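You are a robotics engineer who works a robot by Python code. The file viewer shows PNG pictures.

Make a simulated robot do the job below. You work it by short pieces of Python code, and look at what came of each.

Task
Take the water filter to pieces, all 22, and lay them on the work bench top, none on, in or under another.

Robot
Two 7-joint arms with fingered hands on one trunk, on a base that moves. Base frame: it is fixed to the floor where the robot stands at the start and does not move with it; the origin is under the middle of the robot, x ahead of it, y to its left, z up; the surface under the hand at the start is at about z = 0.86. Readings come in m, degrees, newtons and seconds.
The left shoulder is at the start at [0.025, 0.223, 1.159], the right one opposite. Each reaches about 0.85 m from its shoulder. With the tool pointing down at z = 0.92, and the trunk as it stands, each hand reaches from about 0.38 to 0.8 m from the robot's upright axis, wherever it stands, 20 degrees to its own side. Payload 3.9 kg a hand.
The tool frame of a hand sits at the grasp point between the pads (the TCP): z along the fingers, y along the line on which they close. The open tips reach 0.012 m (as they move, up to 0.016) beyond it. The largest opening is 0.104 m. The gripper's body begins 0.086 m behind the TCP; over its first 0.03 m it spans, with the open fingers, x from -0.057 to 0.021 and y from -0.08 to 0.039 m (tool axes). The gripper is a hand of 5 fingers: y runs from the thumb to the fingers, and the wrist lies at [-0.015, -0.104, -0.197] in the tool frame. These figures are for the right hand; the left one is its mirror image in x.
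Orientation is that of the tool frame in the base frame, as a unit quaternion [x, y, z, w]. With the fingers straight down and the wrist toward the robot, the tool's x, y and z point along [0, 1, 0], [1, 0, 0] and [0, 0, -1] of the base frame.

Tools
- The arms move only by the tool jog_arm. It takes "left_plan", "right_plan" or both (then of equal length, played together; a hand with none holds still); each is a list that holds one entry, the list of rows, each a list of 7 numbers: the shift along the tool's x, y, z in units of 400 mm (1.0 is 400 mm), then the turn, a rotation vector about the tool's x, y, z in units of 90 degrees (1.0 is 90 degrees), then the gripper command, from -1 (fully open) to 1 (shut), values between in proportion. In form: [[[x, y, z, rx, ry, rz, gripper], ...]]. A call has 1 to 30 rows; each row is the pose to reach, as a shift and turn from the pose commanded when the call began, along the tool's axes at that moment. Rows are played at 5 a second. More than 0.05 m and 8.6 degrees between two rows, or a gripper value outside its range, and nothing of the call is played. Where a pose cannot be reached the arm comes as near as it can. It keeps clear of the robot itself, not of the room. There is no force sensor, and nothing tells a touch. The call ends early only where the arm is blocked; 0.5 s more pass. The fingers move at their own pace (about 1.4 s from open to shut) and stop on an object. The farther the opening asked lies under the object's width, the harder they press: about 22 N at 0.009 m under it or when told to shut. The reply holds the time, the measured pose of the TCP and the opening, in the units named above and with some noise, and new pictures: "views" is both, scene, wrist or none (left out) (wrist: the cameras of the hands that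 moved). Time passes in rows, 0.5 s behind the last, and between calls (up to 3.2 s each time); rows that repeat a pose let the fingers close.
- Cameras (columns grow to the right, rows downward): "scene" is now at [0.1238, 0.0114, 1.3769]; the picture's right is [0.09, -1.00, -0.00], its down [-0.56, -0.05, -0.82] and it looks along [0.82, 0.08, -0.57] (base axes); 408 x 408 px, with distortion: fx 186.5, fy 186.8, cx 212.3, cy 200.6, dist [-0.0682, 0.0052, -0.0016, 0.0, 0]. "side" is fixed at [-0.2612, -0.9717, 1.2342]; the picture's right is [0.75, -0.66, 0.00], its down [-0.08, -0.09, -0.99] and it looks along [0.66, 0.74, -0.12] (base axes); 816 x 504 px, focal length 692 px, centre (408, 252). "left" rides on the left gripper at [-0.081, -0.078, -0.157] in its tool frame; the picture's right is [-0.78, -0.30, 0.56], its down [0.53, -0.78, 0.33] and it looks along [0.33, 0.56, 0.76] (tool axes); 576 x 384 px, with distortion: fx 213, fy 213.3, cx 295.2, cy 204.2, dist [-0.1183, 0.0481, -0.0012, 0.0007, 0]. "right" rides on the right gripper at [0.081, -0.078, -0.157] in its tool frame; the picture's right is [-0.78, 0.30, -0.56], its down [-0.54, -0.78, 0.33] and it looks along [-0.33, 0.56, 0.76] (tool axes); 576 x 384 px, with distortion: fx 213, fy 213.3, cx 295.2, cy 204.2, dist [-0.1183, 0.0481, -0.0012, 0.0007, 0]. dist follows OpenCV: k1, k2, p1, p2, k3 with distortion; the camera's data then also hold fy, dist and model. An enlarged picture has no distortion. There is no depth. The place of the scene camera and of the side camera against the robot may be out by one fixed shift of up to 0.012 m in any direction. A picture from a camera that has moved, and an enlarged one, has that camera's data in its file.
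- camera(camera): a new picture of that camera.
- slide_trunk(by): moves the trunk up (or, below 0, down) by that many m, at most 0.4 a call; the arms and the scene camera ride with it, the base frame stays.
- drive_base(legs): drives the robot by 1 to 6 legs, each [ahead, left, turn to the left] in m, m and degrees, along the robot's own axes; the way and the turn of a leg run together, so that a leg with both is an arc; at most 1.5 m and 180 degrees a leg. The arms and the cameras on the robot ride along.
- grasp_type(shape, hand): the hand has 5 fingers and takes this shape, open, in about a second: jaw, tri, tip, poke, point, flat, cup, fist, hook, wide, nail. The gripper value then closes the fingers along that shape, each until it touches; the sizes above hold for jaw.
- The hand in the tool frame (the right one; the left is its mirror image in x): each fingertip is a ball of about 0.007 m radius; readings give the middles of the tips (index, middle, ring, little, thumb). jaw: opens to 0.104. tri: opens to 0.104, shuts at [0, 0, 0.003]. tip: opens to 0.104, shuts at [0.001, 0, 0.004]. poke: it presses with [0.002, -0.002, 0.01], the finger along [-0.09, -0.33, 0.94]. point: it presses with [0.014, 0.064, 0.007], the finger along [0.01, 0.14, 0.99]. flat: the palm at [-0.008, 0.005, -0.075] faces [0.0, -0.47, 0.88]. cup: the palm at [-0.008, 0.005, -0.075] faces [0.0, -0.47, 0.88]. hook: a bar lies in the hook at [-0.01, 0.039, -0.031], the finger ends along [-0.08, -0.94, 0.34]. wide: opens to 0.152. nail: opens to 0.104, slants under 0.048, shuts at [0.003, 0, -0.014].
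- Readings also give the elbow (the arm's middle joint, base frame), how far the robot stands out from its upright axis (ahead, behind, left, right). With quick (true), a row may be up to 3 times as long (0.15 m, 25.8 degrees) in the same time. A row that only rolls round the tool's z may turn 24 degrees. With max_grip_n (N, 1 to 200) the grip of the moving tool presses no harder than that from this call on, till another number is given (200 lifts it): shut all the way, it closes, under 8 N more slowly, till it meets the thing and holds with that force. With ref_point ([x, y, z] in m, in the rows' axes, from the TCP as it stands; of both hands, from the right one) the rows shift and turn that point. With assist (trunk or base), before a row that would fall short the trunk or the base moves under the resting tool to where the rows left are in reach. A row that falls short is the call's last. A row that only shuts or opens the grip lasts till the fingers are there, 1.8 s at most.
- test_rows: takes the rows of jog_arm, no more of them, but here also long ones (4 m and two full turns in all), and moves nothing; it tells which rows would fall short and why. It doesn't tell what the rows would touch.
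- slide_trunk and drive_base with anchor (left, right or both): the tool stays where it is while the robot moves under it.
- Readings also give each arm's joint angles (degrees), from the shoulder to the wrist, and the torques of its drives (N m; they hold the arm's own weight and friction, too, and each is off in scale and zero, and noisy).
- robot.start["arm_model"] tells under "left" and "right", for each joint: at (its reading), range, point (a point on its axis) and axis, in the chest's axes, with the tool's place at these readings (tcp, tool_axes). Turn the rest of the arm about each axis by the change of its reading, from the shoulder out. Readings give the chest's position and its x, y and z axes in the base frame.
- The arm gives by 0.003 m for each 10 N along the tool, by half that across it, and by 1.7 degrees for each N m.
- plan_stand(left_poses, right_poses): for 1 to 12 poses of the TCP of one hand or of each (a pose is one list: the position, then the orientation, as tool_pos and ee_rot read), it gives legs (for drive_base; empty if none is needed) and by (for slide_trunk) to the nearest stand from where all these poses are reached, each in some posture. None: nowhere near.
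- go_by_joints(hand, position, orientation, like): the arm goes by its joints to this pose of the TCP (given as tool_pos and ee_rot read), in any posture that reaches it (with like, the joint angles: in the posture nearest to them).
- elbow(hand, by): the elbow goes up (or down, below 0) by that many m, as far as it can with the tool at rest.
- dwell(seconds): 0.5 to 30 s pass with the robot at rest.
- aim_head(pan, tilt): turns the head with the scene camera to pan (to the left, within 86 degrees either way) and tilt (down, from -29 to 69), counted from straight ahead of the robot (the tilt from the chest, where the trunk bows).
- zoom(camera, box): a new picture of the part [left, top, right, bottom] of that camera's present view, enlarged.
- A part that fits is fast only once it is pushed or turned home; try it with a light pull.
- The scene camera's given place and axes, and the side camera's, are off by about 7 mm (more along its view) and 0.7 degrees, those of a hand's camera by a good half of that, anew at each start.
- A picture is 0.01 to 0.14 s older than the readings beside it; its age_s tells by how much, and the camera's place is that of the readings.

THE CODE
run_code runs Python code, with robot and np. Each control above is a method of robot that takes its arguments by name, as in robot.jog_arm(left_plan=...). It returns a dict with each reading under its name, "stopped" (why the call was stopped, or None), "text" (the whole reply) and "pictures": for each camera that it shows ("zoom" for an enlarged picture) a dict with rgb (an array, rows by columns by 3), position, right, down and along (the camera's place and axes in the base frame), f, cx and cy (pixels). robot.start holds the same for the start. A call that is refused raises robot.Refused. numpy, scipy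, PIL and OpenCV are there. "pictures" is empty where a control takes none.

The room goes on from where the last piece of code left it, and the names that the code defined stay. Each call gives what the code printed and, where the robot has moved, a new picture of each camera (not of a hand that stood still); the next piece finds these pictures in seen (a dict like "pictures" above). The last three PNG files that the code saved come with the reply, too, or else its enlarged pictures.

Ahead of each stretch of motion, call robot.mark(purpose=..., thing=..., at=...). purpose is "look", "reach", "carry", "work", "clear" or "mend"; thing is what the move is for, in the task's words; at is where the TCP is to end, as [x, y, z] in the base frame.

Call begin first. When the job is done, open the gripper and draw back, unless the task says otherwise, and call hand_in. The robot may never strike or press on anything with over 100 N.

Request:
begin()

```text
The code runs in /workdir/runs/start0.
time_s: 0.0
left_tool_pos: [0.4692, 0.2872, 1.2299]
left_ee_rot: [0.707, 0.707, -0.002, 0.0]
left_width: 0.1036
left_shape: jaw
left_fingertips: [[-0.0058, 0.058, 0.0034], [0.0109, 0.0596, 0.004], [0.0284, 0.0599, 0.0004], [0.0426, 0.0565, -0.0188], [-0.0005, -0.059, 0.0016]]
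left_joint angles: [113.7, 55.1, -66.0, 99.0, 82.5, -101.9, 41.3]
left_joint torques: [13.12, -2.83, 6.26, -1.74, -0.47, 0.54, 0.0]
left_elbow: [0.2114, 0.4803, 1.2368]
right_tool_pos: [0.4335, -0.047, 1.2258]
right_ee_rot: [0.708, 0.707, 0.001, -0.001]
right_width: 0.1038
right_shape: jaw
right_fingertips: [[0.0056, 0.0586, 0.0027], [-0.0112, 0.0586, 0.0038], [-0.0281, 0.0588, 0.0007], [-0.043, 0.0573, -0.019], [-0.0005, -0.0584, 0.0024]]
right_joint angles: [124.3, 25.1, -77.8, 100.4, -93.2, 100.6, -105.5]
right_joint torques: [11.77, -0.24, 5.02, -2.42, -0.73, -0.2, 0.2]
right_elbow: [0.2825, -0.3459, 1.3208]
trunk travel left (down, up): [-0.275, 0.116]
robot x, y, heading: [0.001, -0.0004, 0.3]
stands out: [0.545, 0.381, 0.558, 0.409]
chest position: [-0.0144, 0.0018, 1.1599]
chest axes: [[0.9987, -0.0001, -0.0515], [0.0, 1.0, -0.0011], [0.0515, 0.0011, 0.9987]]
head pan, tilt: [5.3, 31.6]
at 0 s; pictures: scene, right, left, side
```

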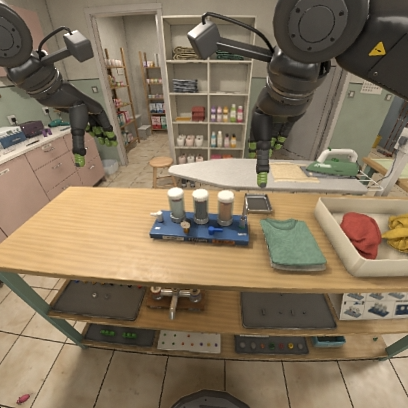

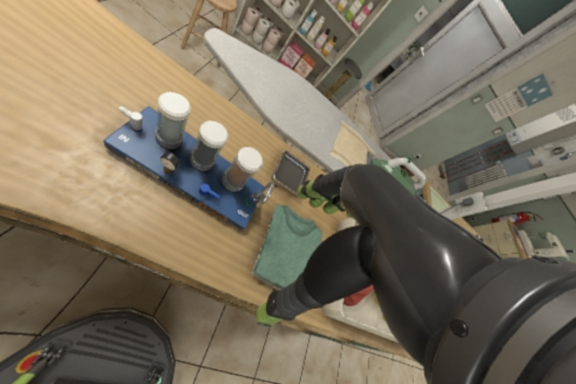

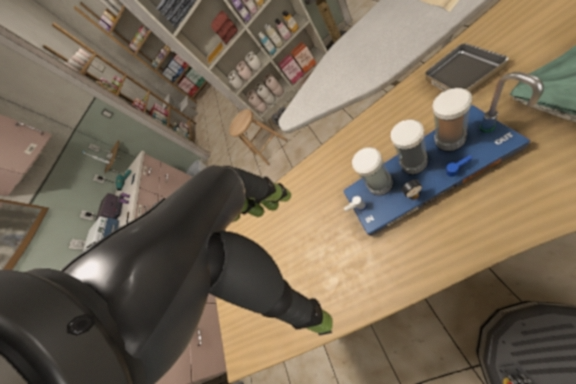

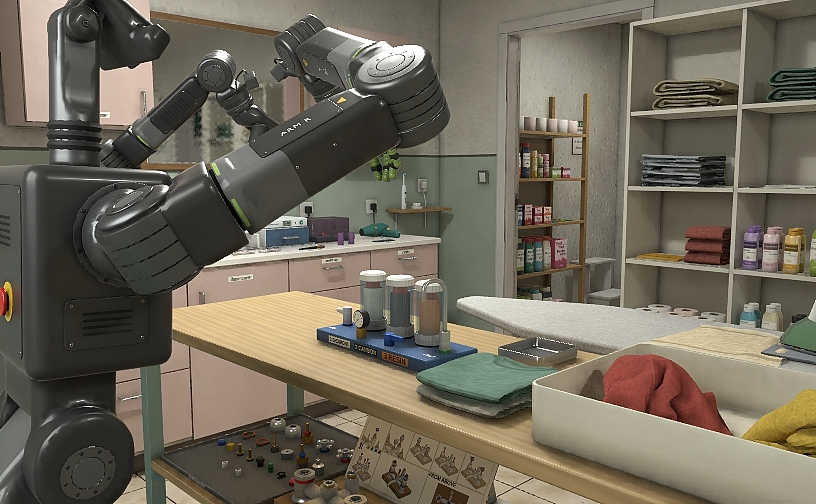

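```python
from PIL import Image
import cv2
def sv(p,name,scale=1):
    im=Image.fromarray(np.asarray(p['rgb']).astype(np.uint8))
    if scale!=1: im=im.resize((int(im.width*scale),int(im.height*scale)),Image.LANCZOS)
    im.save(name)
r=robot.zoom(camera='scene',box=[140,170,280,260]); sv(r['pictures']['zoom'],'a.png'); print({k:v for k,v in r['pictures']['zoom'].items() if k!='rgb'}, r['pictures']['zoom']['rgb'].shape)
r=robot.zoom(camera='side',box=[305,255,485,385]); sv(r['pictures']['zoom'],'b.png'); print({k:v for k,v in r['pictures']['zoom'].items() if k!='rgb'}, r['pictures']['zoom']['rgb'].shape)
r=robot.zoom(camera='right',box=[90,80,290,240]); sv(r['pictures']['zoom'],'c.png'); print({k:v for k,v in r['pictures']['zoom'].items() if k!='rgb'}, r['pictures']['zoom']['rgb'].shape)
print(robot.start.keys())
print(robot.start['arm_model'])
```

```text
{'position': array([0.1238, 0.0114, 1.3769]), 'right': array([ 0.0921, -0.9957, -0.0037]), 'down': array([-0.5646, -0.0492, -0.8239]), 'along': array([ 0.8202,  0.078 , -0.5667]), 'f': 533.7, 'cx': 210.8, 'cy': 161.4, 'age_s': 0.025} (408, 408, 3)
{'position': array([-0.2612, -0.9717,  1.2342]), 'right': array([ 0.7489, -0.6627,  0.    ]), 'down': array([-0.0768, -0.0868, -0.9933]), 'along': array([ 0.6582,  0.7439, -0.1159]), 'f': 2684.2, 'cx': 458.4, 'cy': -11.6, 'age_s': 0.096} (504, 816, 3)
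{'position': array([0.3581, 0.034 , 1.3838]), 'right': array([ 0.2987, -0.7755,  0.5563]), 'down': array([-0.777 , -0.536 , -0.3299]), 'along': array([ 0.554 , -0.3337, -0.7627]), 'f': 476.0, 'cx': 541.5, 'cy': 297.1, 'age_s': 0.034} (384, 576, 3)
dict_keys(['stopped', 'text', 'time_s', 'left_tool_pos', 'left_ee_rot', 'left_width', 'left_shape', 'left_fingertips', 'left_joint angles', 'left_joint torques', 'left_elbow', 'right_tool_pos', 'right_ee_rot', 'right_width', 'right_shape', 'right_fingertips', 'right_joint angles', 'right_joint torques', 'right_elbow', 'trunk travel left (down, up)', 'robot x, y, heading', 'stands out', 'chest position', 'chest axes', 'head pan, tilt', 'pictures', 'arm_model'])
{'left': {'at': [113.75, 55.08, -65.96, 99.02, 82.5, -101.88, 41.3], 'range': [[-66.0, 170.0], [-23.0, 147.0], [-147.0, 147.0], [2.0, 144.0], [-164.0, 164.0], [-115.0, 115.0], [-172.0, 172.0]], 'point': [[0.0386, 0.1523, 0.0007], [0.0386, 0.2218, 0.0008], [0.0901, 0.3024, 0.0236], [0.2206, 0.4799, 0.0903], [0.2743, 0.432, 0.158], [0.3632, 0.2992, 0.2875], [0.3985, 0.2993, 0.2453]], 'axis': [[0.0001, -1.0, -0.0011], [-0.4038, -0.001, 0.9148], [-0.5236, -0.8197, -0.232], [0.6744, -0.2324, -0.7008], [-0.432, 0.6455, -0.6298], [-0.5056, -0.7517, -0.4235], [-0.6419, -0.0003, 0.7668]], 'slides': [False, False, False, False, False, False, False], 'tcp': [0.4776, 0.2843, 0.0958], 'tool_axes': [[-0.0007, 1.0, -0.0002], [0.9987, 0.0008, 0.0512], [0.0512, -0.0002, -0.9987]]}, 'right': {'at': [124.28, 25.05, -77.75, 100.4, -93.22, 100.57, -105.5], 'range': [[-66.0, 170.0], [-23.0, 147.0], [-147.0, 147.0], [2.0, 144.0], [-164.0, 164.0], [-115.0, 115.0], [-172.0, 172.0]], 'point': [[0.0386, -0.1548, 0.0004], [0.0386, -0.2243, 0.0003], [0.1121, -0.266, 0.0505], [0.2881, -0.3455, 0.1758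], [0.3117, -0.259, 0.2174], [0.3288, -0.0643, 0.2813], [0.3641, -0.0642, 0.2391]], 'axis': [[0.0001, -1.0, -0.0011], [0.5643, 0.0009, -0.8256], [0.748, -0.4239, 0.5107], [-0.6256, -0.193, 0.7559], [0.0832, 0.9469, 0.3106], [-0.7394, 0.2676, -0.6178], [0.6415, 0.0016, -0.7671]], 'slides': [False, False, False, False, False, False, False], 'tcp': [0.4431, -0.0489, 0.0896], 'tool_axes': [[-0.0007, 1.0, 0.0015], [0.9987, 0.0006, 0.0507], [0.0507, 0.0015, -0.9987]]}}
at 0 s; pictures: a.png, b.png, c.png
```

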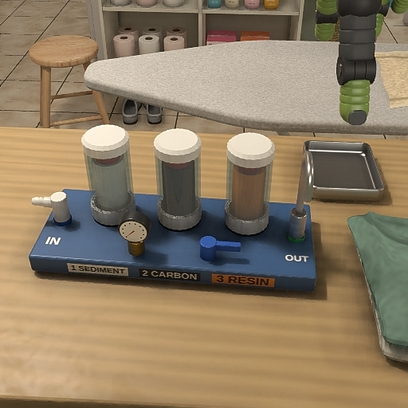

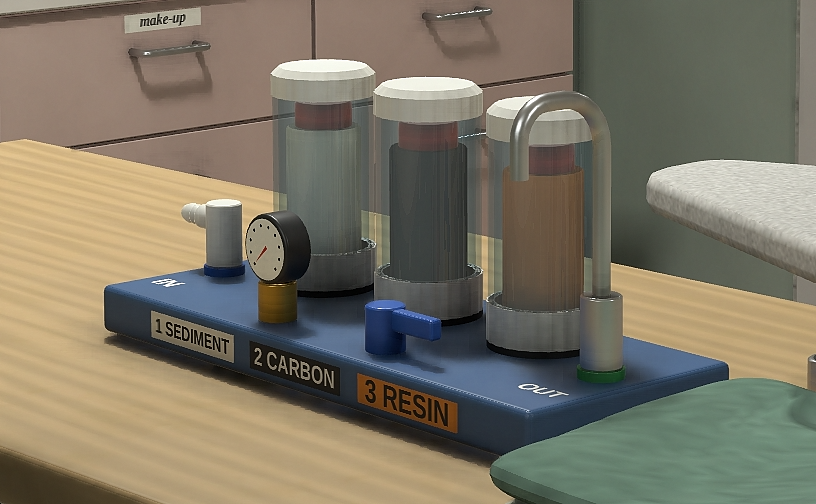

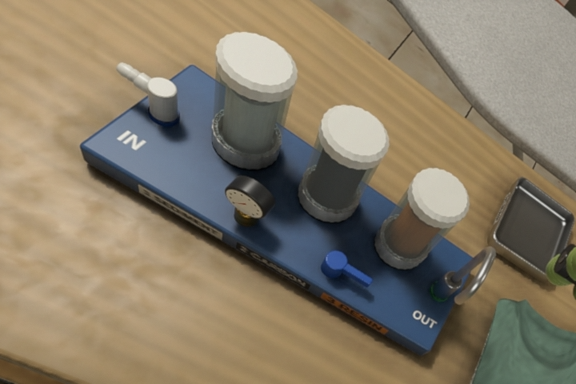

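```python
def zm(cam,box,name,scale=1):
    r=robot.zoom(camera=cam,box=box); p=r['pictures']['zoom']; sv(p,name,scale); return p
z1=zm('side',[325,262,425,342],'a.png',1.5)
z2=zm('side',[380,268,470,368],'b.png',1.5)
z3=zm('side',[340,405,510,504],'c.png',1.5)
```

```text
at 0 s; pictures: a.png, b.png, c.png
```

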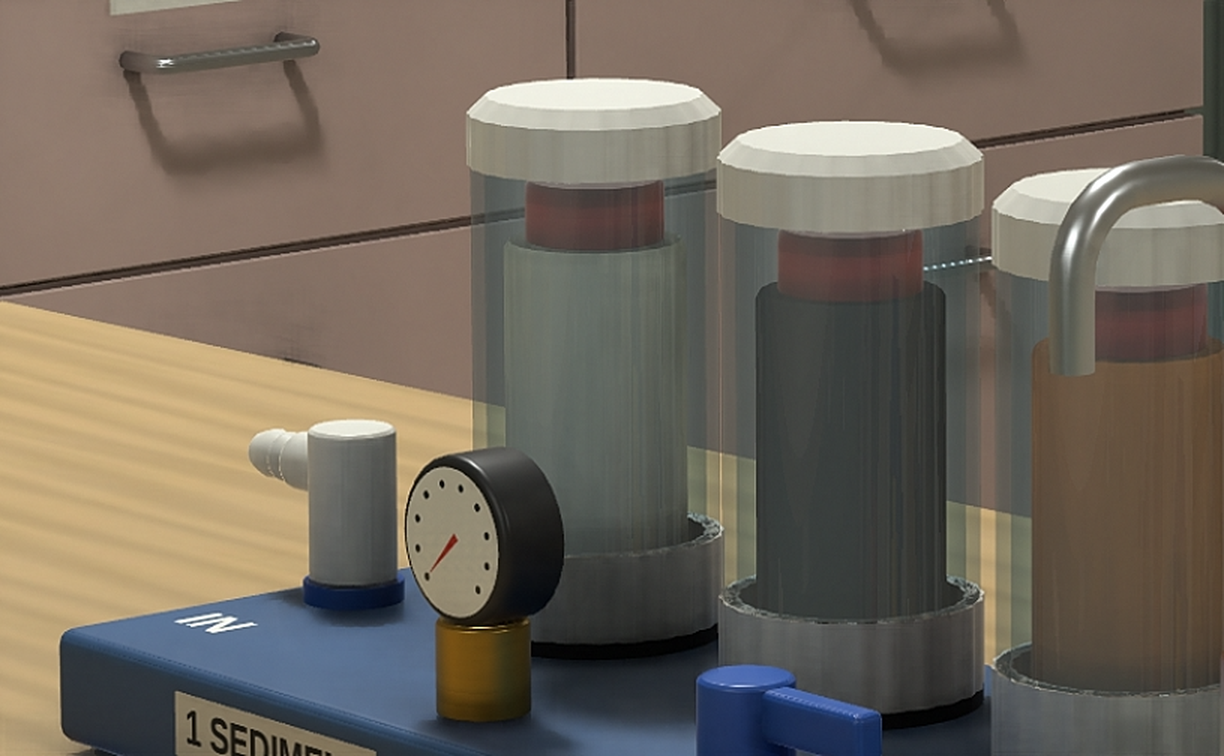

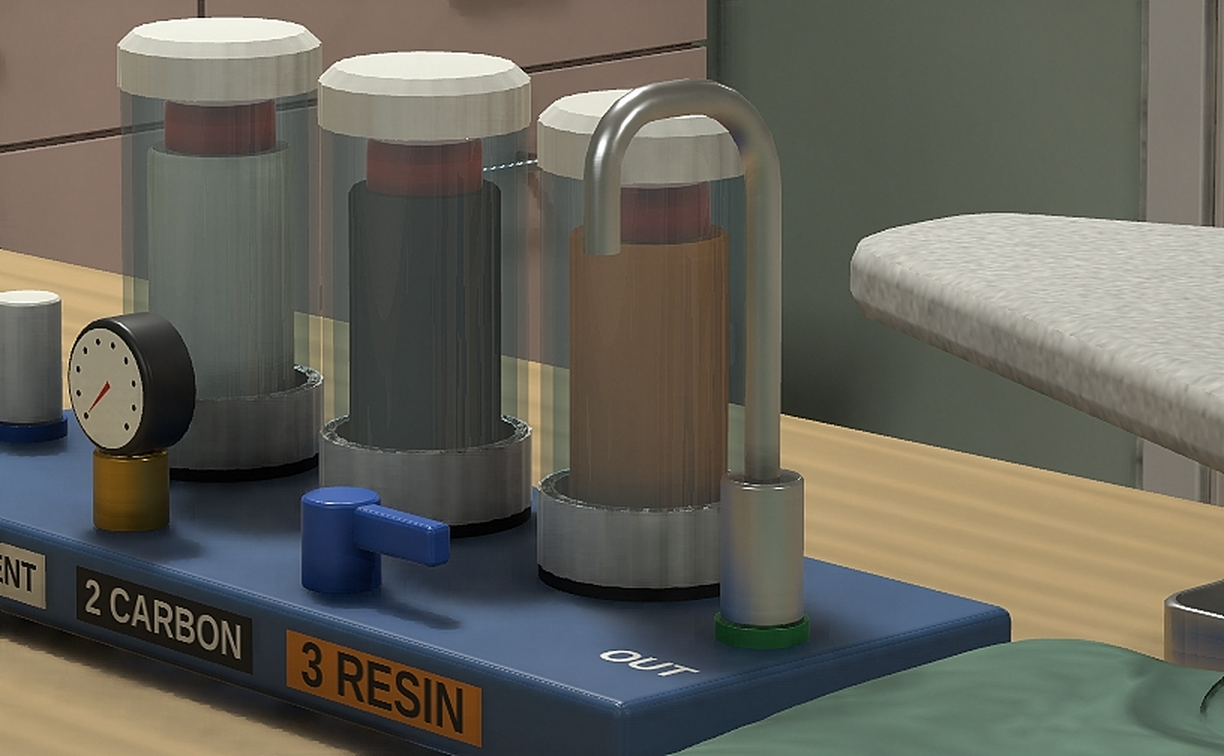

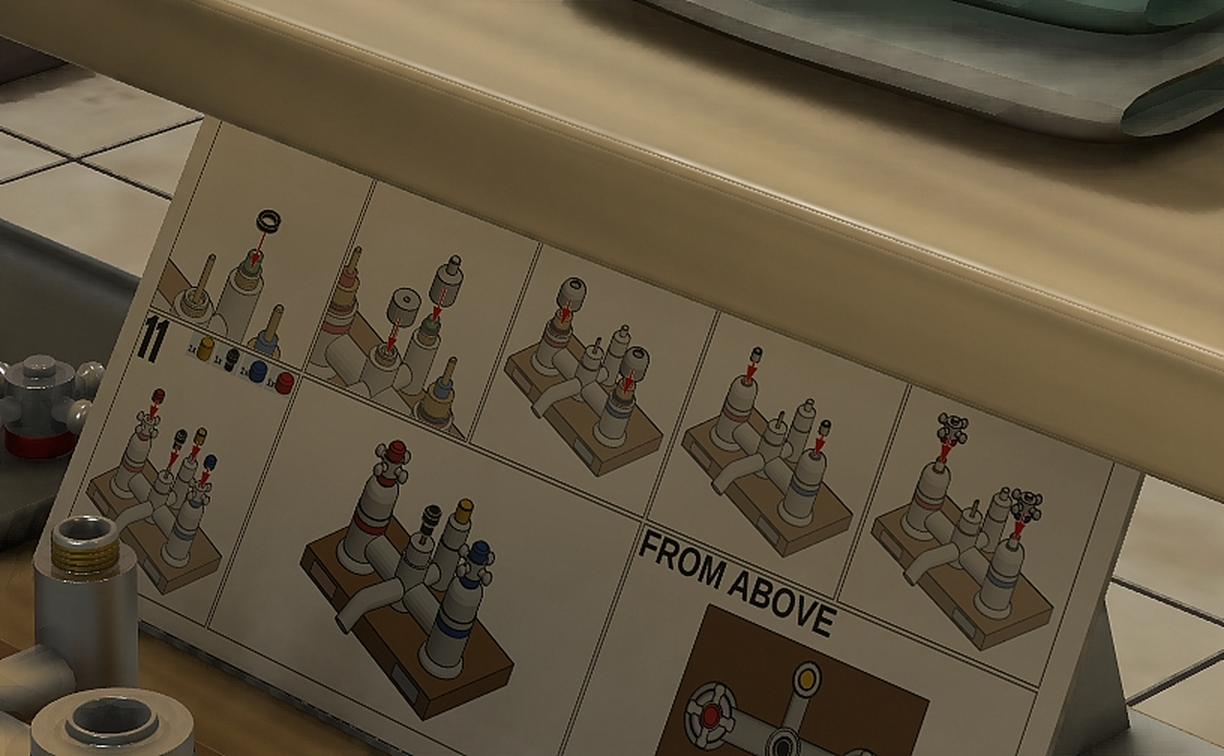

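```python
z4=zm('scene',[325,280,408,340],'a.png',2)
z5=zm('left',[335,60,555,240],'b.png',2)
z6=zm('scene',[145,180,215,250],'c.png',2)
```

```text
at 0 s; pictures: a.png, b.png, c.png
```

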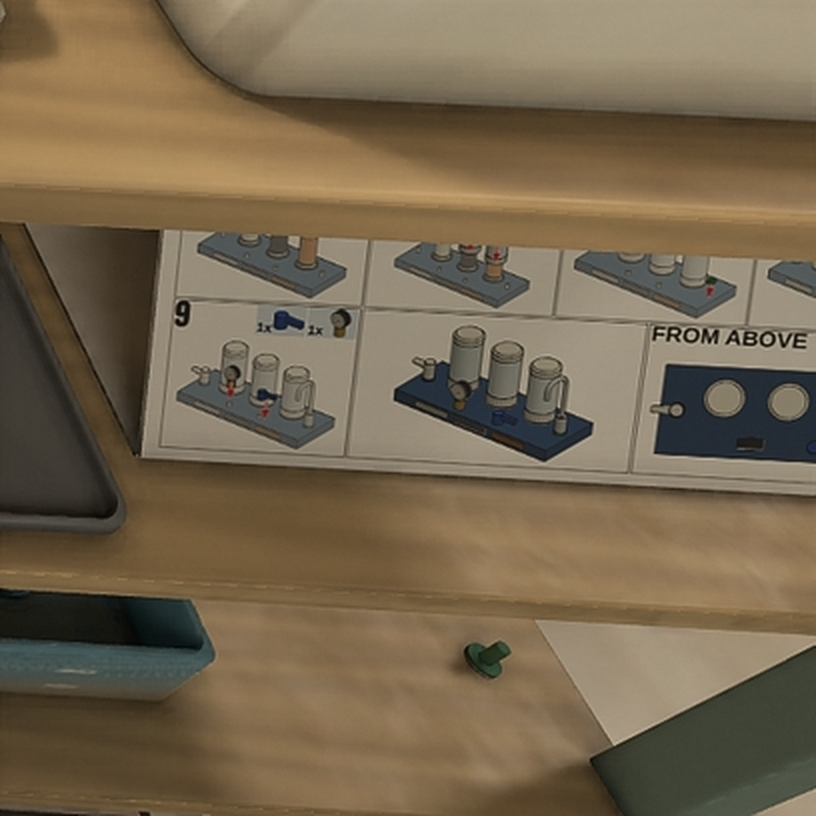

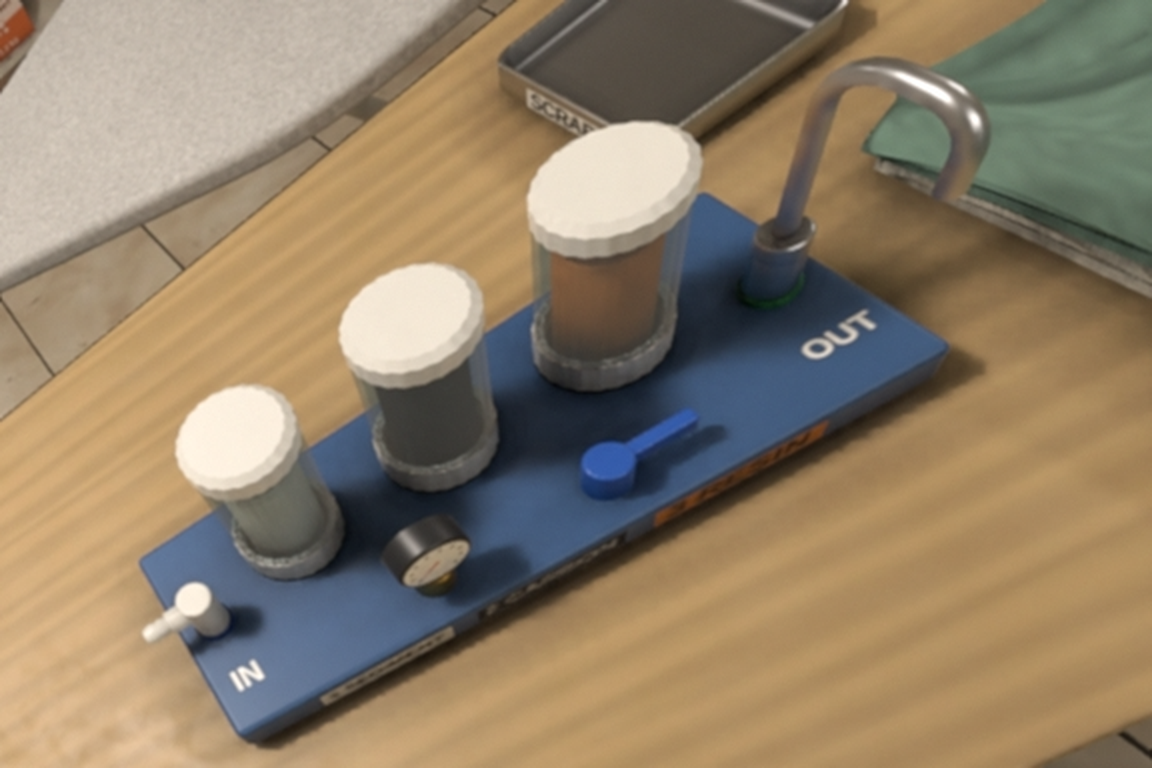

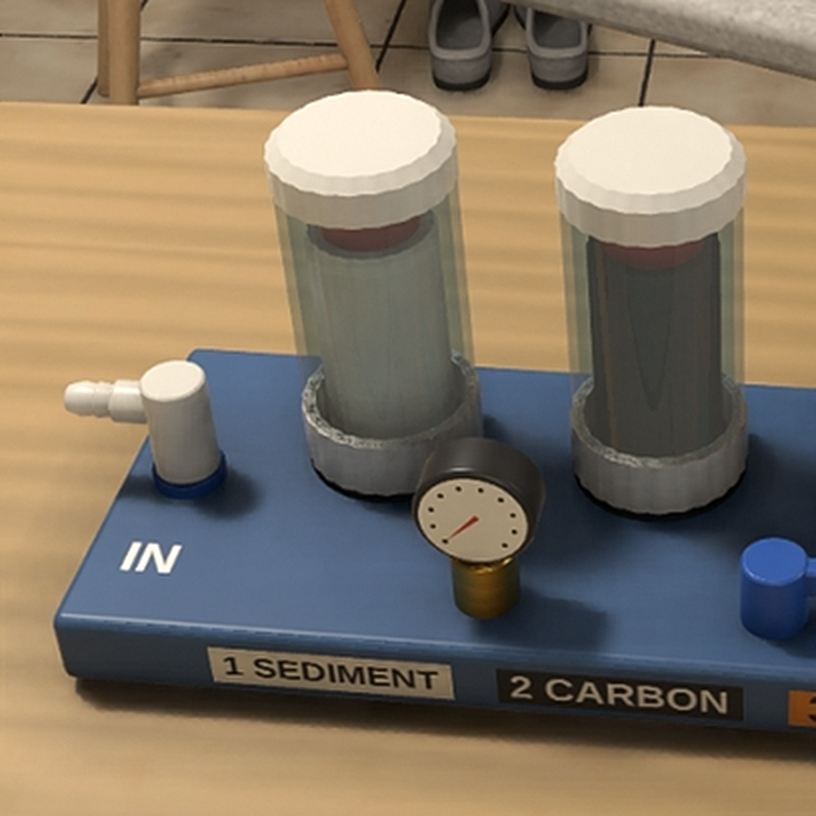

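```python
z4=zm('scene',[340,288,408,322],'a.png',3)
z5=zm('side',[130,395,400,504],'b.png',1.5)
z6=zm('scene',[40,275,340,365],'c.png',3)
```

```text
at 0 s; pictures: a.png, b.png, c.png
```

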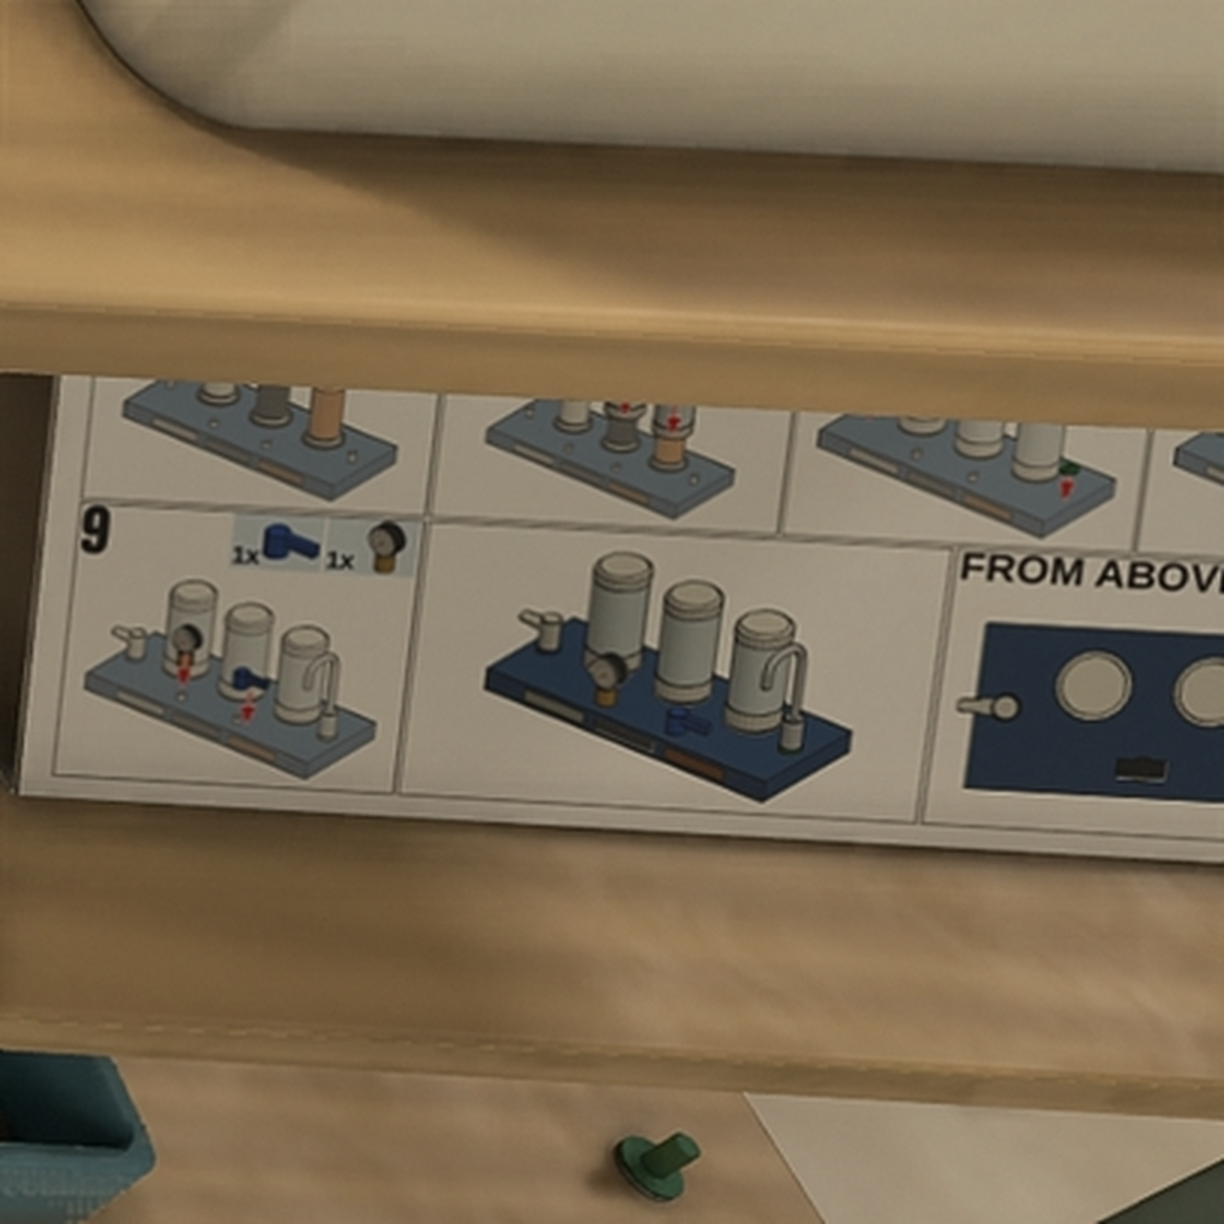

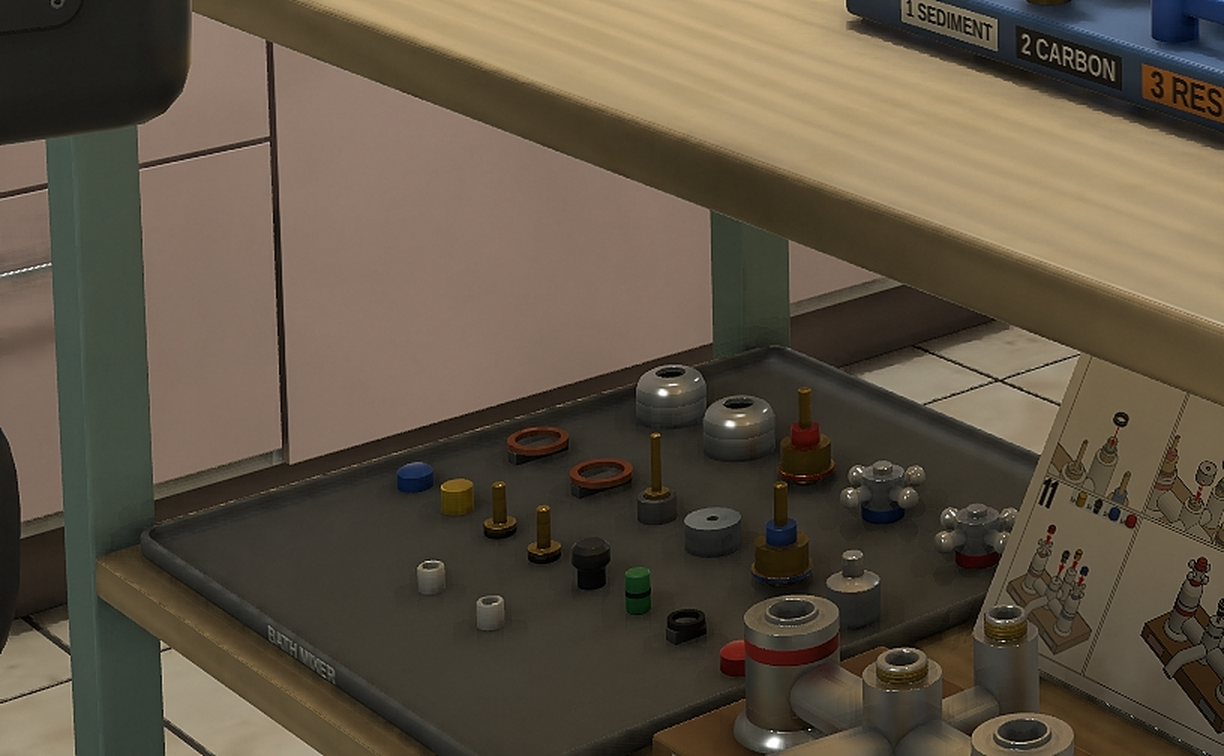

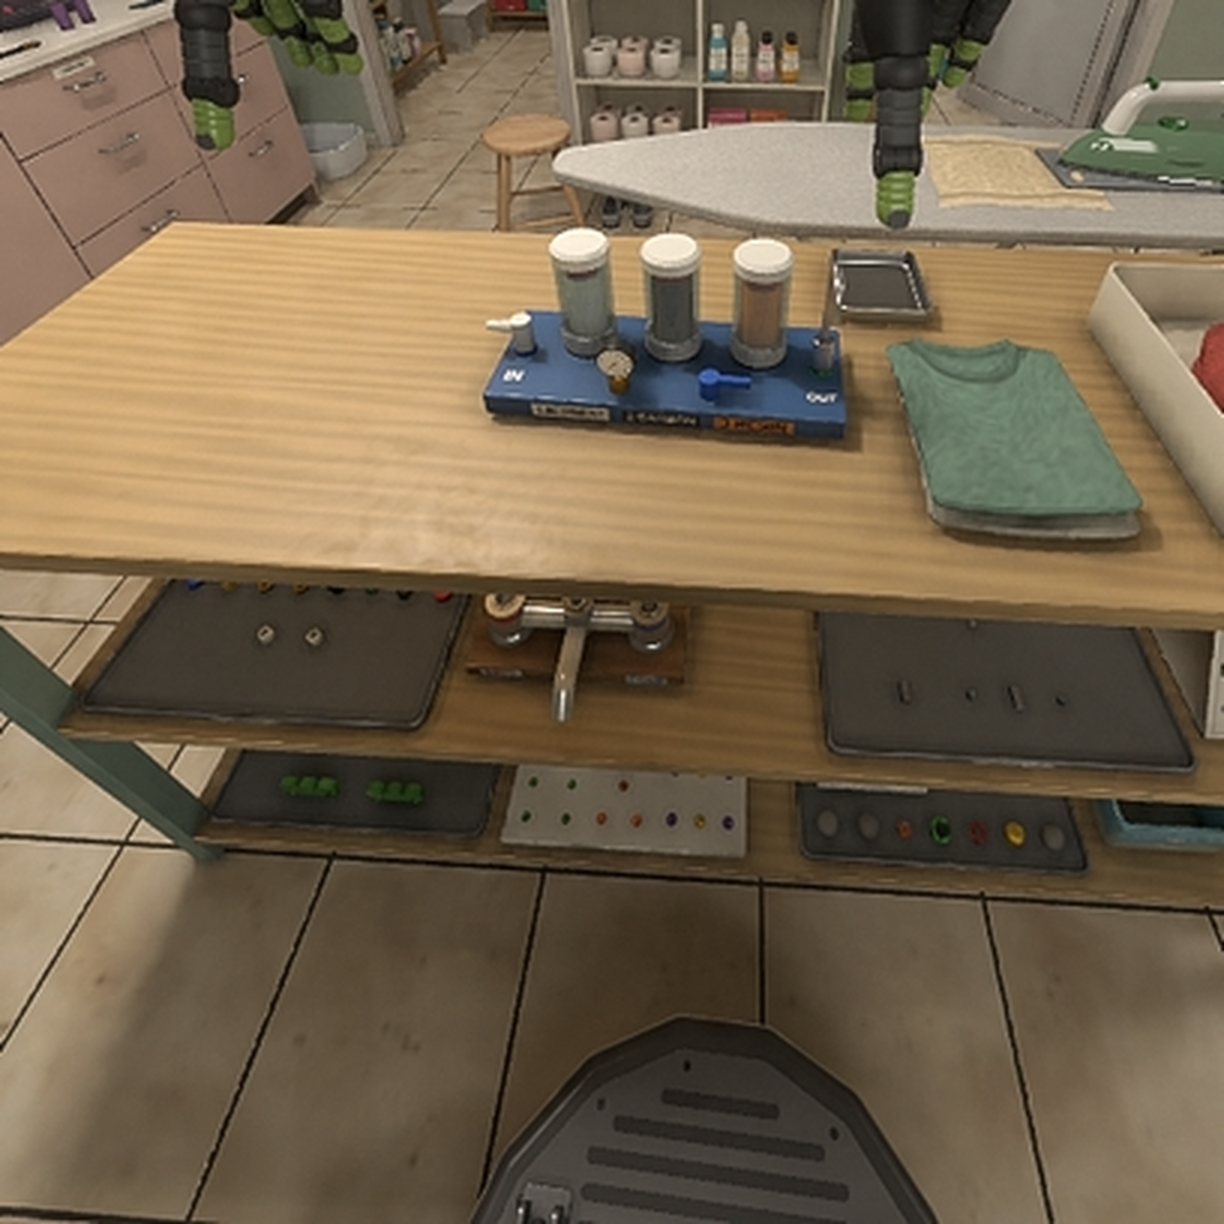

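```python
from scipy.spatial.transform import Rotation as Rot, Slerp
from scipy.optimize import least_squares
np.set_printoptions(precision=4,suppress=True,linewidth=160)
def Rc(p): return np.array([p['right'],p['down'],p['along']],float)
def proj(p,X):
    X=np.atleast_2d(X); c=(X-np.array(p['position']))@Rc(p).T
    return np.stack([p['f']*c[:,0]/c[:,2]+p['cx'],p['f']*c[:,1]/c[:,2]+p['cy']],1)
def ray(p,uv,s=1):
    d=np.array([(uv[0]/s-p['cx'])/p['f'],(uv[1]/s-p['cy'])/p['f'],1.0])@Rc(p); return np.array(p['position'],float),d/np.linalg.norm(d)
def onz(p,uv,z,s=1):
    o,d=ray(p,uv,s); return o+d*(z-o[2])/d[2]
def tri(rays):
    A=np.zeros((3,3));b=np.zeros(3)
    for o,d in rays:
        M=np.eye(3)-np.outer(d,d);A+=M;b+=M@o
    X=np.linalg.solve(A,b)
    return X,[round(float(np.linalg.norm(np.cross(X-o,d)))*1000,1) for o,d in rays]
ZS=zm('scene',[142,160,260,278],'a.png',3)
ZR=zm('right',[95,85,290,235],'b.png',2)
ZD=zm('side',[308,262,484,378],'c.png',1.5)
ZL=z5=robot.zoom(camera='left',box=[335,60,555,240])['pictures']['zoom']
for z in (ZS,ZR,ZD,ZL): print({k:v for k,v in z.items() if k!='rgb'})
```

```text
{'position': array([0.1238, 0.0114, 1.3769]), 'right': array([ 0.0921, -0.9957, -0.0037]), 'down': array([-0.5646, -0.0492, -0.8239]), 'along': array([ 0.8202,  0.078 , -0.5667]), 'f': 631.8, 'cx': 243.6, 'cy': 139.1, 'age_s': 0.025}
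{'position': array([0.3581, 0.034 , 1.3838]), 'right': array([ 0.2987, -0.7755,  0.5563]), 'down': array([-0.777 , -0.536 , -0.3299]), 'along': array([ 0.554 , -0.3337, -0.7627]), 'f': 507.0, 'cx': 551.3, 'cy': 304.2, 'age_s': 0.034}
{'position': array([-0.2612, -0.9717,  1.2342]), 'right': array([ 0.7489, -0.6627,  0.    ]), 'down': array([-0.0768, -0.0868, -0.9933]), 'along': array([ 0.6582,  0.7439, -0.1159]), 'f': 3008.2, 'cx': 460.1, 'cy': -43.4, 'age_s': 0.096}
{'position': array([0.3913, 0.2056, 1.3886]), 'right': array([-0.2949, -0.7774, -0.5556]), 'down': array([-0.7772,  0.5333, -0.3338]), 'along': array([ 0.5558,  0.3333, -0.7615]), 'f': 424.3, 'cx': -27.1, 'cy': 307.3, 'age_s': 0.047}
at 0 s; pictures: a.png, b.png, c.png
```

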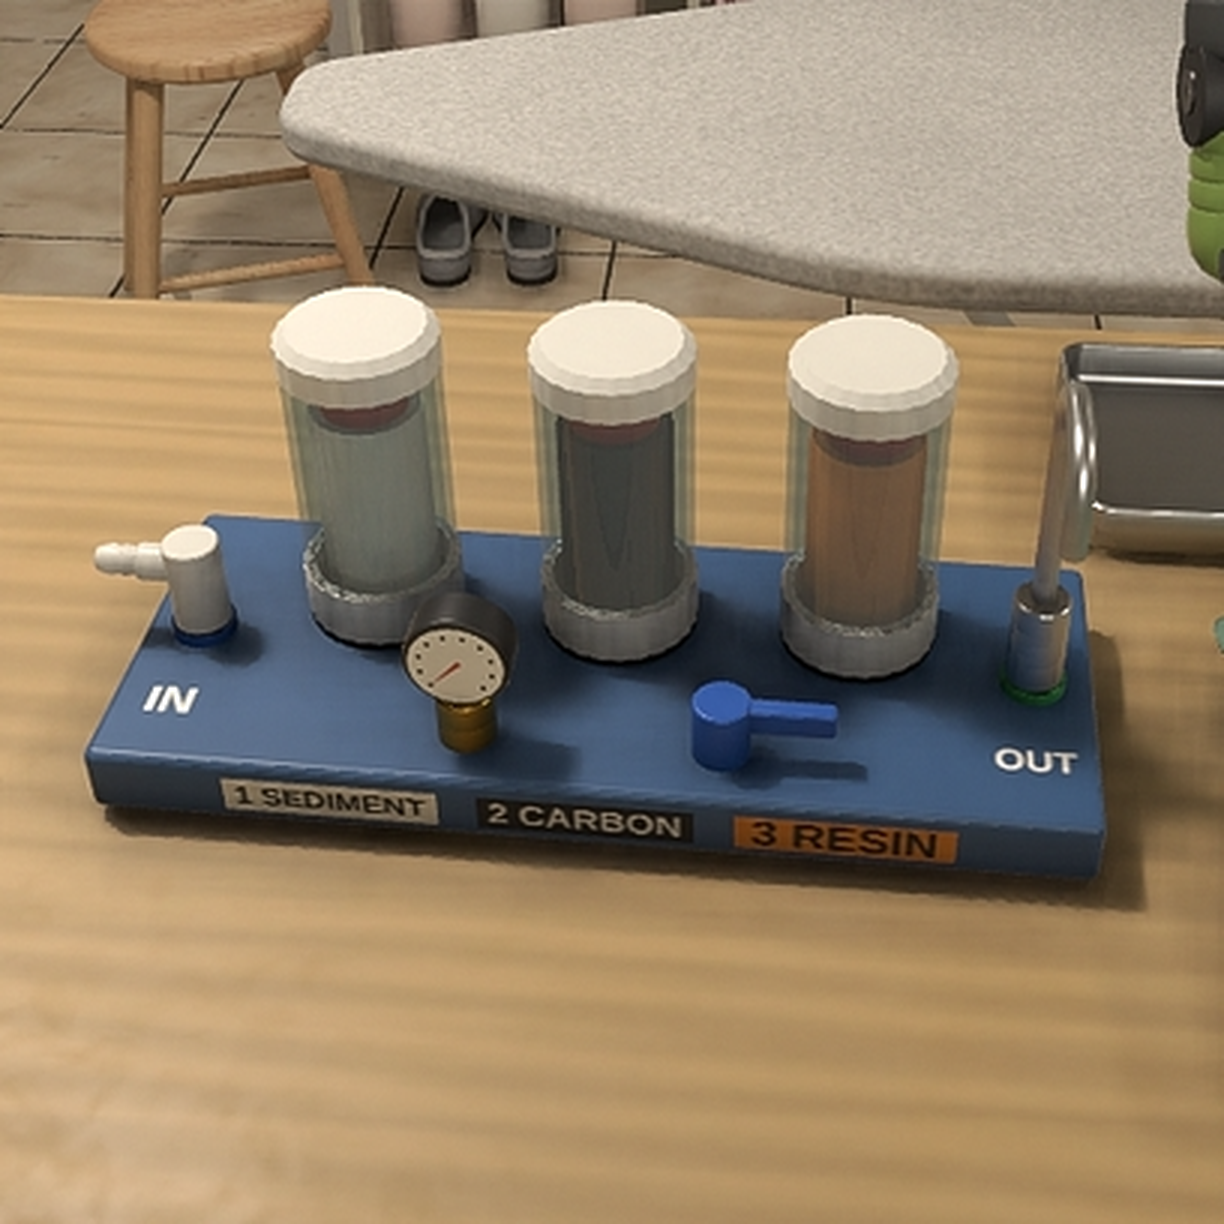

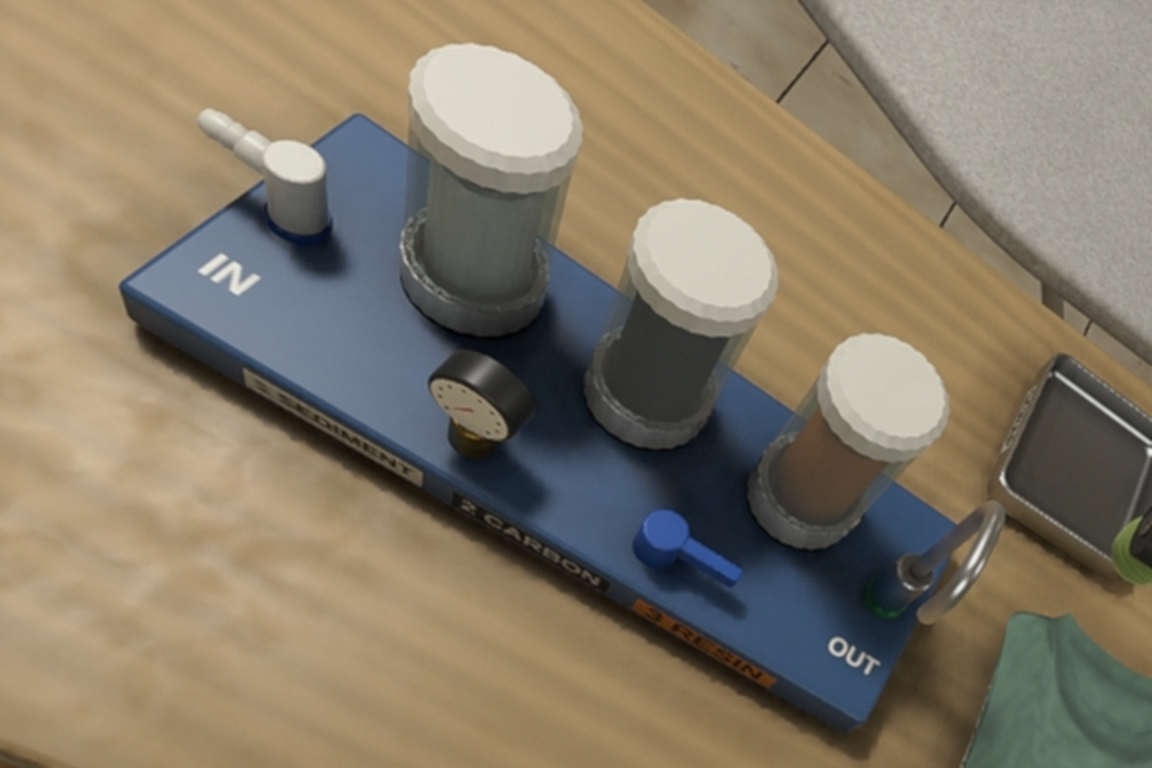

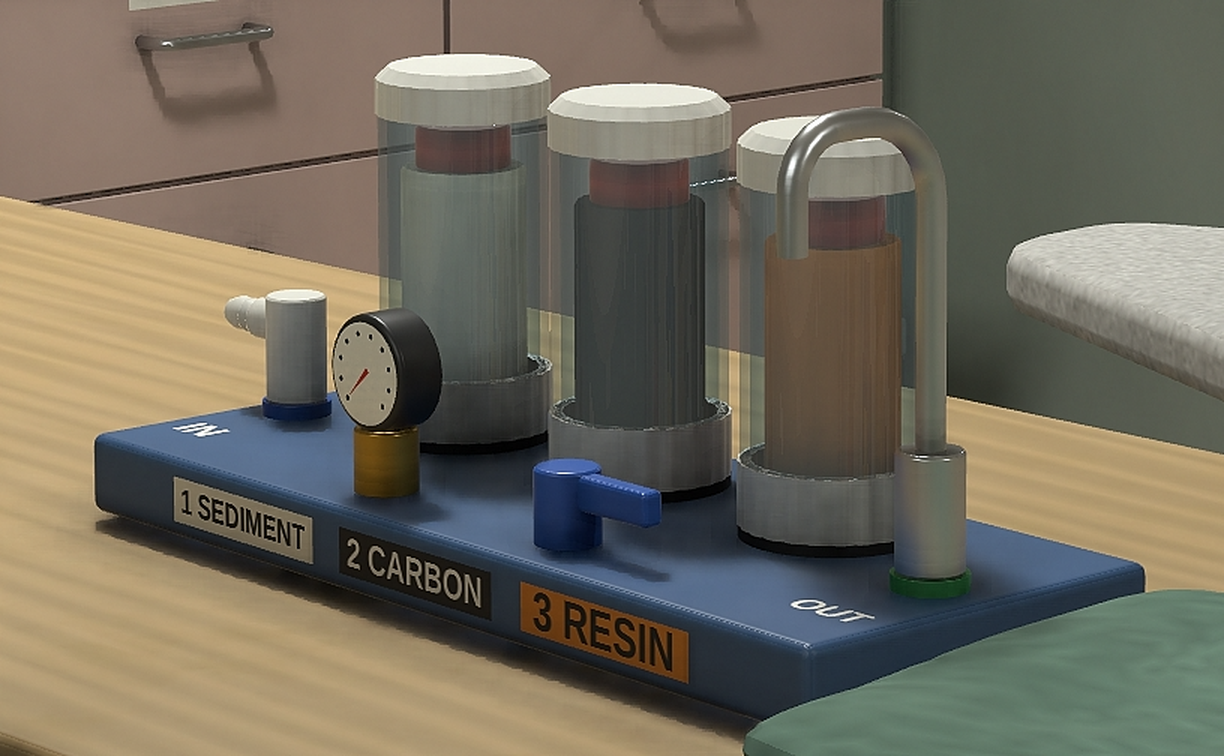

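```python
obs={
'S':(ZS,3,dict(c1=(356,324),c2=(612,338),c3=(873,354),inl=(190,541),lev=(721,701),FL=(87,749),FR=(1104,826),BL=(209,515),BR=(1081,572),IN=(170,699),OUT=(1036,762),gf=(457,665),sp=(1042,598))),
'R':(ZR,2,dict(c1=(494,103),c2=(704,257),c3=(885,391),inl=(295,161),lev=(665,530),FL=(121,286),FR=(862,722),BL=(358,113),IN=(229,274),OUT=(854,656),gf=(470,409),sp=(914,572))),
'L':(ZL,2,dict(c1=(238,434),c2=(412,318),c3=(615,176),inl=(194,600),lev=(609,463),FL=(243,736),FR=(948,347),BL=(140,561),BR=(703,193),IN=(247,676),OUT=(839,336),gf=(436,564),sp=(785,234))),
'D':(ZD,1.5,dict(c1=(463,64),c2=(640,95),c3=(826,128),inl=(296,295),lev=(567,467),FL=(96,437),FR=(808,646),BR=(1144,565),IN=(201,431),OUT=(832,611),gf=(365,373),sp=(931,451)))}
names=list(obs['S'][2])
X0=np.array([tri([ray(p,d[n],s) for p,s,d in obs.values() if n in d])[0] for n in names])
for n in names: print(n,*tri([ray(p,d[n],s) for p,s,d in obs.values() if n in d]))
def corr(p,e):
    # e: 3 shift (cam axes), 3 rot (cam axes)
    q=dict(p); R=Rc(p); q['position']=np.array(p['position'])+e[:3]@R
    R2=Rot.from_rotvec(e[3:]).as_matrix().T@R
    q['right'],q['down'],q['along']=R2; return q
sig={'S':(.006,.008),'D':(.006,.008),'R':(.0025,.0045),'L':(.0025,.0045)}
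def res(v):
    X=v[24:].reshape(-1,3); out=[]
    for i,(k,(p,s,d)) in enumerate(obs.items()):
        e=v[6*i:6*i+6]; q=corr(p,e)
        for n,uv in d.items(): out+=list((proj(q,X[names.index(n)])[0]*s-uv)/1.5)
        out+=list(e[:3]/sig[k][0])+list(e[3:]/sig[k][1])
    g=lambda n:X[names.index(n)]
    out+=[(g('c1')[2]-g('c2')[2])/.0003,(g('c3')[2]-g('c2')[2])/.0003,(g('IN')[2]-g('OUT')[2])/.0003,(g('FL')[2]-g('BL')[2])/.0007,(g('FR')[2]-g('BR')[2])/.0007]
    return np.array(out)
so=least_squares(res,np.r_[np.zeros(24),X0.ravel()],x_scale=0.01)
print(so.cost); E={k:so.x[6*i:6*i+6] for i,k in enumerate(obs)}; print(E)
P={n:x for n,x in zip(names,so.x[24:].reshape(-1,3))}
for n in P: print(n,P[n])
C=np.linalg.inv(so.jac.T@so.jac); print(np.sqrt(np.diag(C))[24:30])
```

```text
c1 [0.6569 0.1873 1.0241] [13.6, 4.0, 8.0, 7.4]
c2 [0.6569 0.0984 1.0233] [13.6, 4.3, 8.2, 7.2]
c3 [0.6558 0.0095 1.0237] [12.8, 5.0, 6.3, 6.3]
inl [0.6375 0.2537 0.9396] [14.1, 2.9, 8.9, 7.1]
lev [0.5909 0.0545 0.9222] [13.3, 3.2, 8.5, 6.9]
FL [0.5685 0.2737 0.899 ] [15.6, 2.8, 10.1, 8.6]
FR [ 0.5691 -0.0757  0.8975] [12.7, 3.9, 8.1, 6.3]
BL [0.6801 0.2653 0.9293] [4.7, 6.7, 6.2]
BR [ 0.7076 -0.076   0.8962] [11.1, 9.0, 4.9]
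IN [0.5979 0.2544 0.8986] [14.2, 2.9, 9.1, 7.5]
OUT [ 0.5979 -0.0552  0.8979] [12.4, 3.4, 7.7, 6.0]
gf [0.5832 0.1437 0.9381] [13.1, 2.8, 8.3, 7.0]
sp [ 0.637  -0.055   0.9383] [12.8, 3.8, 7.6, 6.1]
34.82428477537792
{'S': array([ 0.0023,  0.0139, -0.0059, -0.0013,  0.0014, -0.0101]), 'R': array([ 0.0036,  0.0007, -0.0012,  0.    , -0.0077, -0.0038]), 'L': array([-0.002 , -0.0006,  0.0026,  0.0041,  0.0016,  0.0018]), 'D': array([-0.0057,  0.0031,  0.0051,  0.006 , -0.0037, -0.0024])}
c1 [0.6498 0.1876 1.0254]
c2 [0.6496 0.0988 1.0253]
c3 [0.6485 0.0105 1.0254]
inl [0.63   0.2528 0.9413]
lev [0.5843 0.0548 0.9238]
FL [0.5624 0.2733 0.8995]
FR [ 0.5627 -0.0749  0.8996]
BL [0.6977 0.2745 0.8994]
BR [ 0.6976 -0.0748  0.8997]
IN [0.5908 0.2536 0.9002]
OUT [ 0.5909 -0.0543  0.9002]
gf [0.5766 0.1435 0.9393]
sp [ 0.6298 -0.0539  0.9407]
[0.0029 0.0023 0.0027 0.0028 0.0021 0.0027]
at 0 s; pictures: none, as the robot has not moved
```

```python
def cz(cam,box,name=None,scale=1):
    p=robot.zoom(camera=cam,box=box)['pictures']['zoom']
    k={'scene':'S','side':'D','right':'R','left':'L'}[cam]
    q=corr(p,E[k])
    if name: sv(q,name,scale)
    return q
D=corr(ZD,E['D']); S=corr(ZS,E['S'])
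def onaxis(p,uv,xy,s=1):
    # point of the ray nearest to vertical axis through xy: (signed lateral offset, z)
    o,d=ray(p,uv,s); t=np.dot(np.array(xy)-o[:2],d[:2])/np.dot(d[:2],d[:2]); X=o+t*d
    dd=d[:2]/np.linalg.norm(d[:2]); return round(float((X[0]-xy[0])*dd[1]-(X[1]-xy[1])*dd[0]),4), round(float(X[2]),4)
c2=P['c2'][:2]
for n,uv in dict(capL=(547,112),capR=(732,112),capLb=(547,148),redL=(590,165),redLb=(590,198),redR=(689,195),cartL=(575,200),cartR=(705,200),ringL=(550,412),ringR=(732,412),ringRb=(732,474),oR=(731,486)).items(): print(n,onaxis(D,uv,c2,1.5))
for n,uv in dict(L=(266,297),R=(326,297),cL=(262,402),cR=(332,402),cRb=(332,413)).items(): print('inl',n,onaxis(D,uv,P['inl'][:2],1.5))
for n,uv in dict(L=(895,453),R=(967,453),cL=(890,575),cR=(972,575),cRb=(972,589),pipeL=(916,300),pipeR=(946,300),top=(860,107)).items(): print('sp',n,onaxis(D,uv,P['sp'][:2],1.5))
for n,uv in dict(L=(532,469),R=(602,469),Rb=(602,542)).items(): print('lev',n,onaxis(D,uv,P['lev'][:2],1.5))
for n,uv in dict(L=(354,432),R=(419,432),Rb=(419,490),top=(388,308)).items(): print('g',n,onaxis(D,uv,(0.584,0.1435),1.5))
print('base bottom',onaxis(D,(97,506),P['FL'][:2],1.5))
Lc=corr(ZL,E['L']);Rr=corr(ZR,E['R'])
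print('spout tip',tri([ray(D,(793,257),1.5),ray(S,(1076,552),3),ray(Lc,(948,193),2),ray(Rr,(931,612),2)]))
print('inlet tip',tri([ray(D,(236,311),1.5),ray(S,(95,558),3),ray(Rr,(202,117),2),ray(Lc,(146,635),2)]))
print('lever tip',tri([ray(D,(652,492),1.5),ray(S,(836,708),3),ray(Rr,(738,572),2),ray(Lc,(695,414),2)]))
print('gauge L,R',onz(S,(402,657),0.9393,3),onz(S,(513,670),0.9393,3))
F=cz('scene',[0,100,408,400],'a.png',3)
F2=cz('side',[130,280,600,504],'b.png',1.5)
```

```text
capL (-0.0284, 1.0198)
capR (0.0296, 1.0198)
capLb (-0.0284, 1.0084)
redL (-0.0149, 1.0029)
redLb (-0.0149, 0.9924)
redR (0.0162, 0.9934)
cartL (-0.0196, 0.9918)
cartR (0.0212, 0.9918)
ringL (-0.0276, 0.9241)
ringR (0.0299, 0.9241)
ringRb (0.03, 0.9041)
oR (0.0297, 0.9002)
inl L (-0.0104, 0.941)
inl R (0.0098, 0.9407)
inl cL (-0.0121, 0.9049)
inl cR (0.0116, 0.9045)
inl cRb (0.0115, 0.9007)
sp L (-0.0103, 0.94)
sp R (0.0104, 0.9403)
sp cL (-0.0115, 0.9041)
sp cR (0.0121, 0.9045)
sp cRb (0.0122, 0.9003)
sp pipeL (-0.0046, 0.9847)
sp pipeR (0.004, 0.9848)
sp top (-0.021, 1.0404)
lev L (-0.0106, 0.9233)
lev R (0.0104, 0.9232)
lev Rb (0.0104, 0.9009)
g L (-0.01, 0.9197)
g R (0.0103, 0.9194)
g Rb (0.0102, 0.9008)
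g top (0.0008, 0.959)
base bottom (-0.0003, 0.8756)
spout tip (array([ 0.5762, -0.0553,  1.0044]), [1.5, 0.3, 0.8, 2.3])
inlet tip (array([0.6311, 0.2898, 0.9302]), [0.2, 1.3, 0.6, 1.8])
lever tip (array([0.5849, 0.0163, 0.9234]), [0.4, 0.6, 1.2, 1.0])
gauge L,R [0.5782 0.1623 0.9393] [0.5757 0.1239 0.9393]
at 0 s; pictures: a.png, b.png
```

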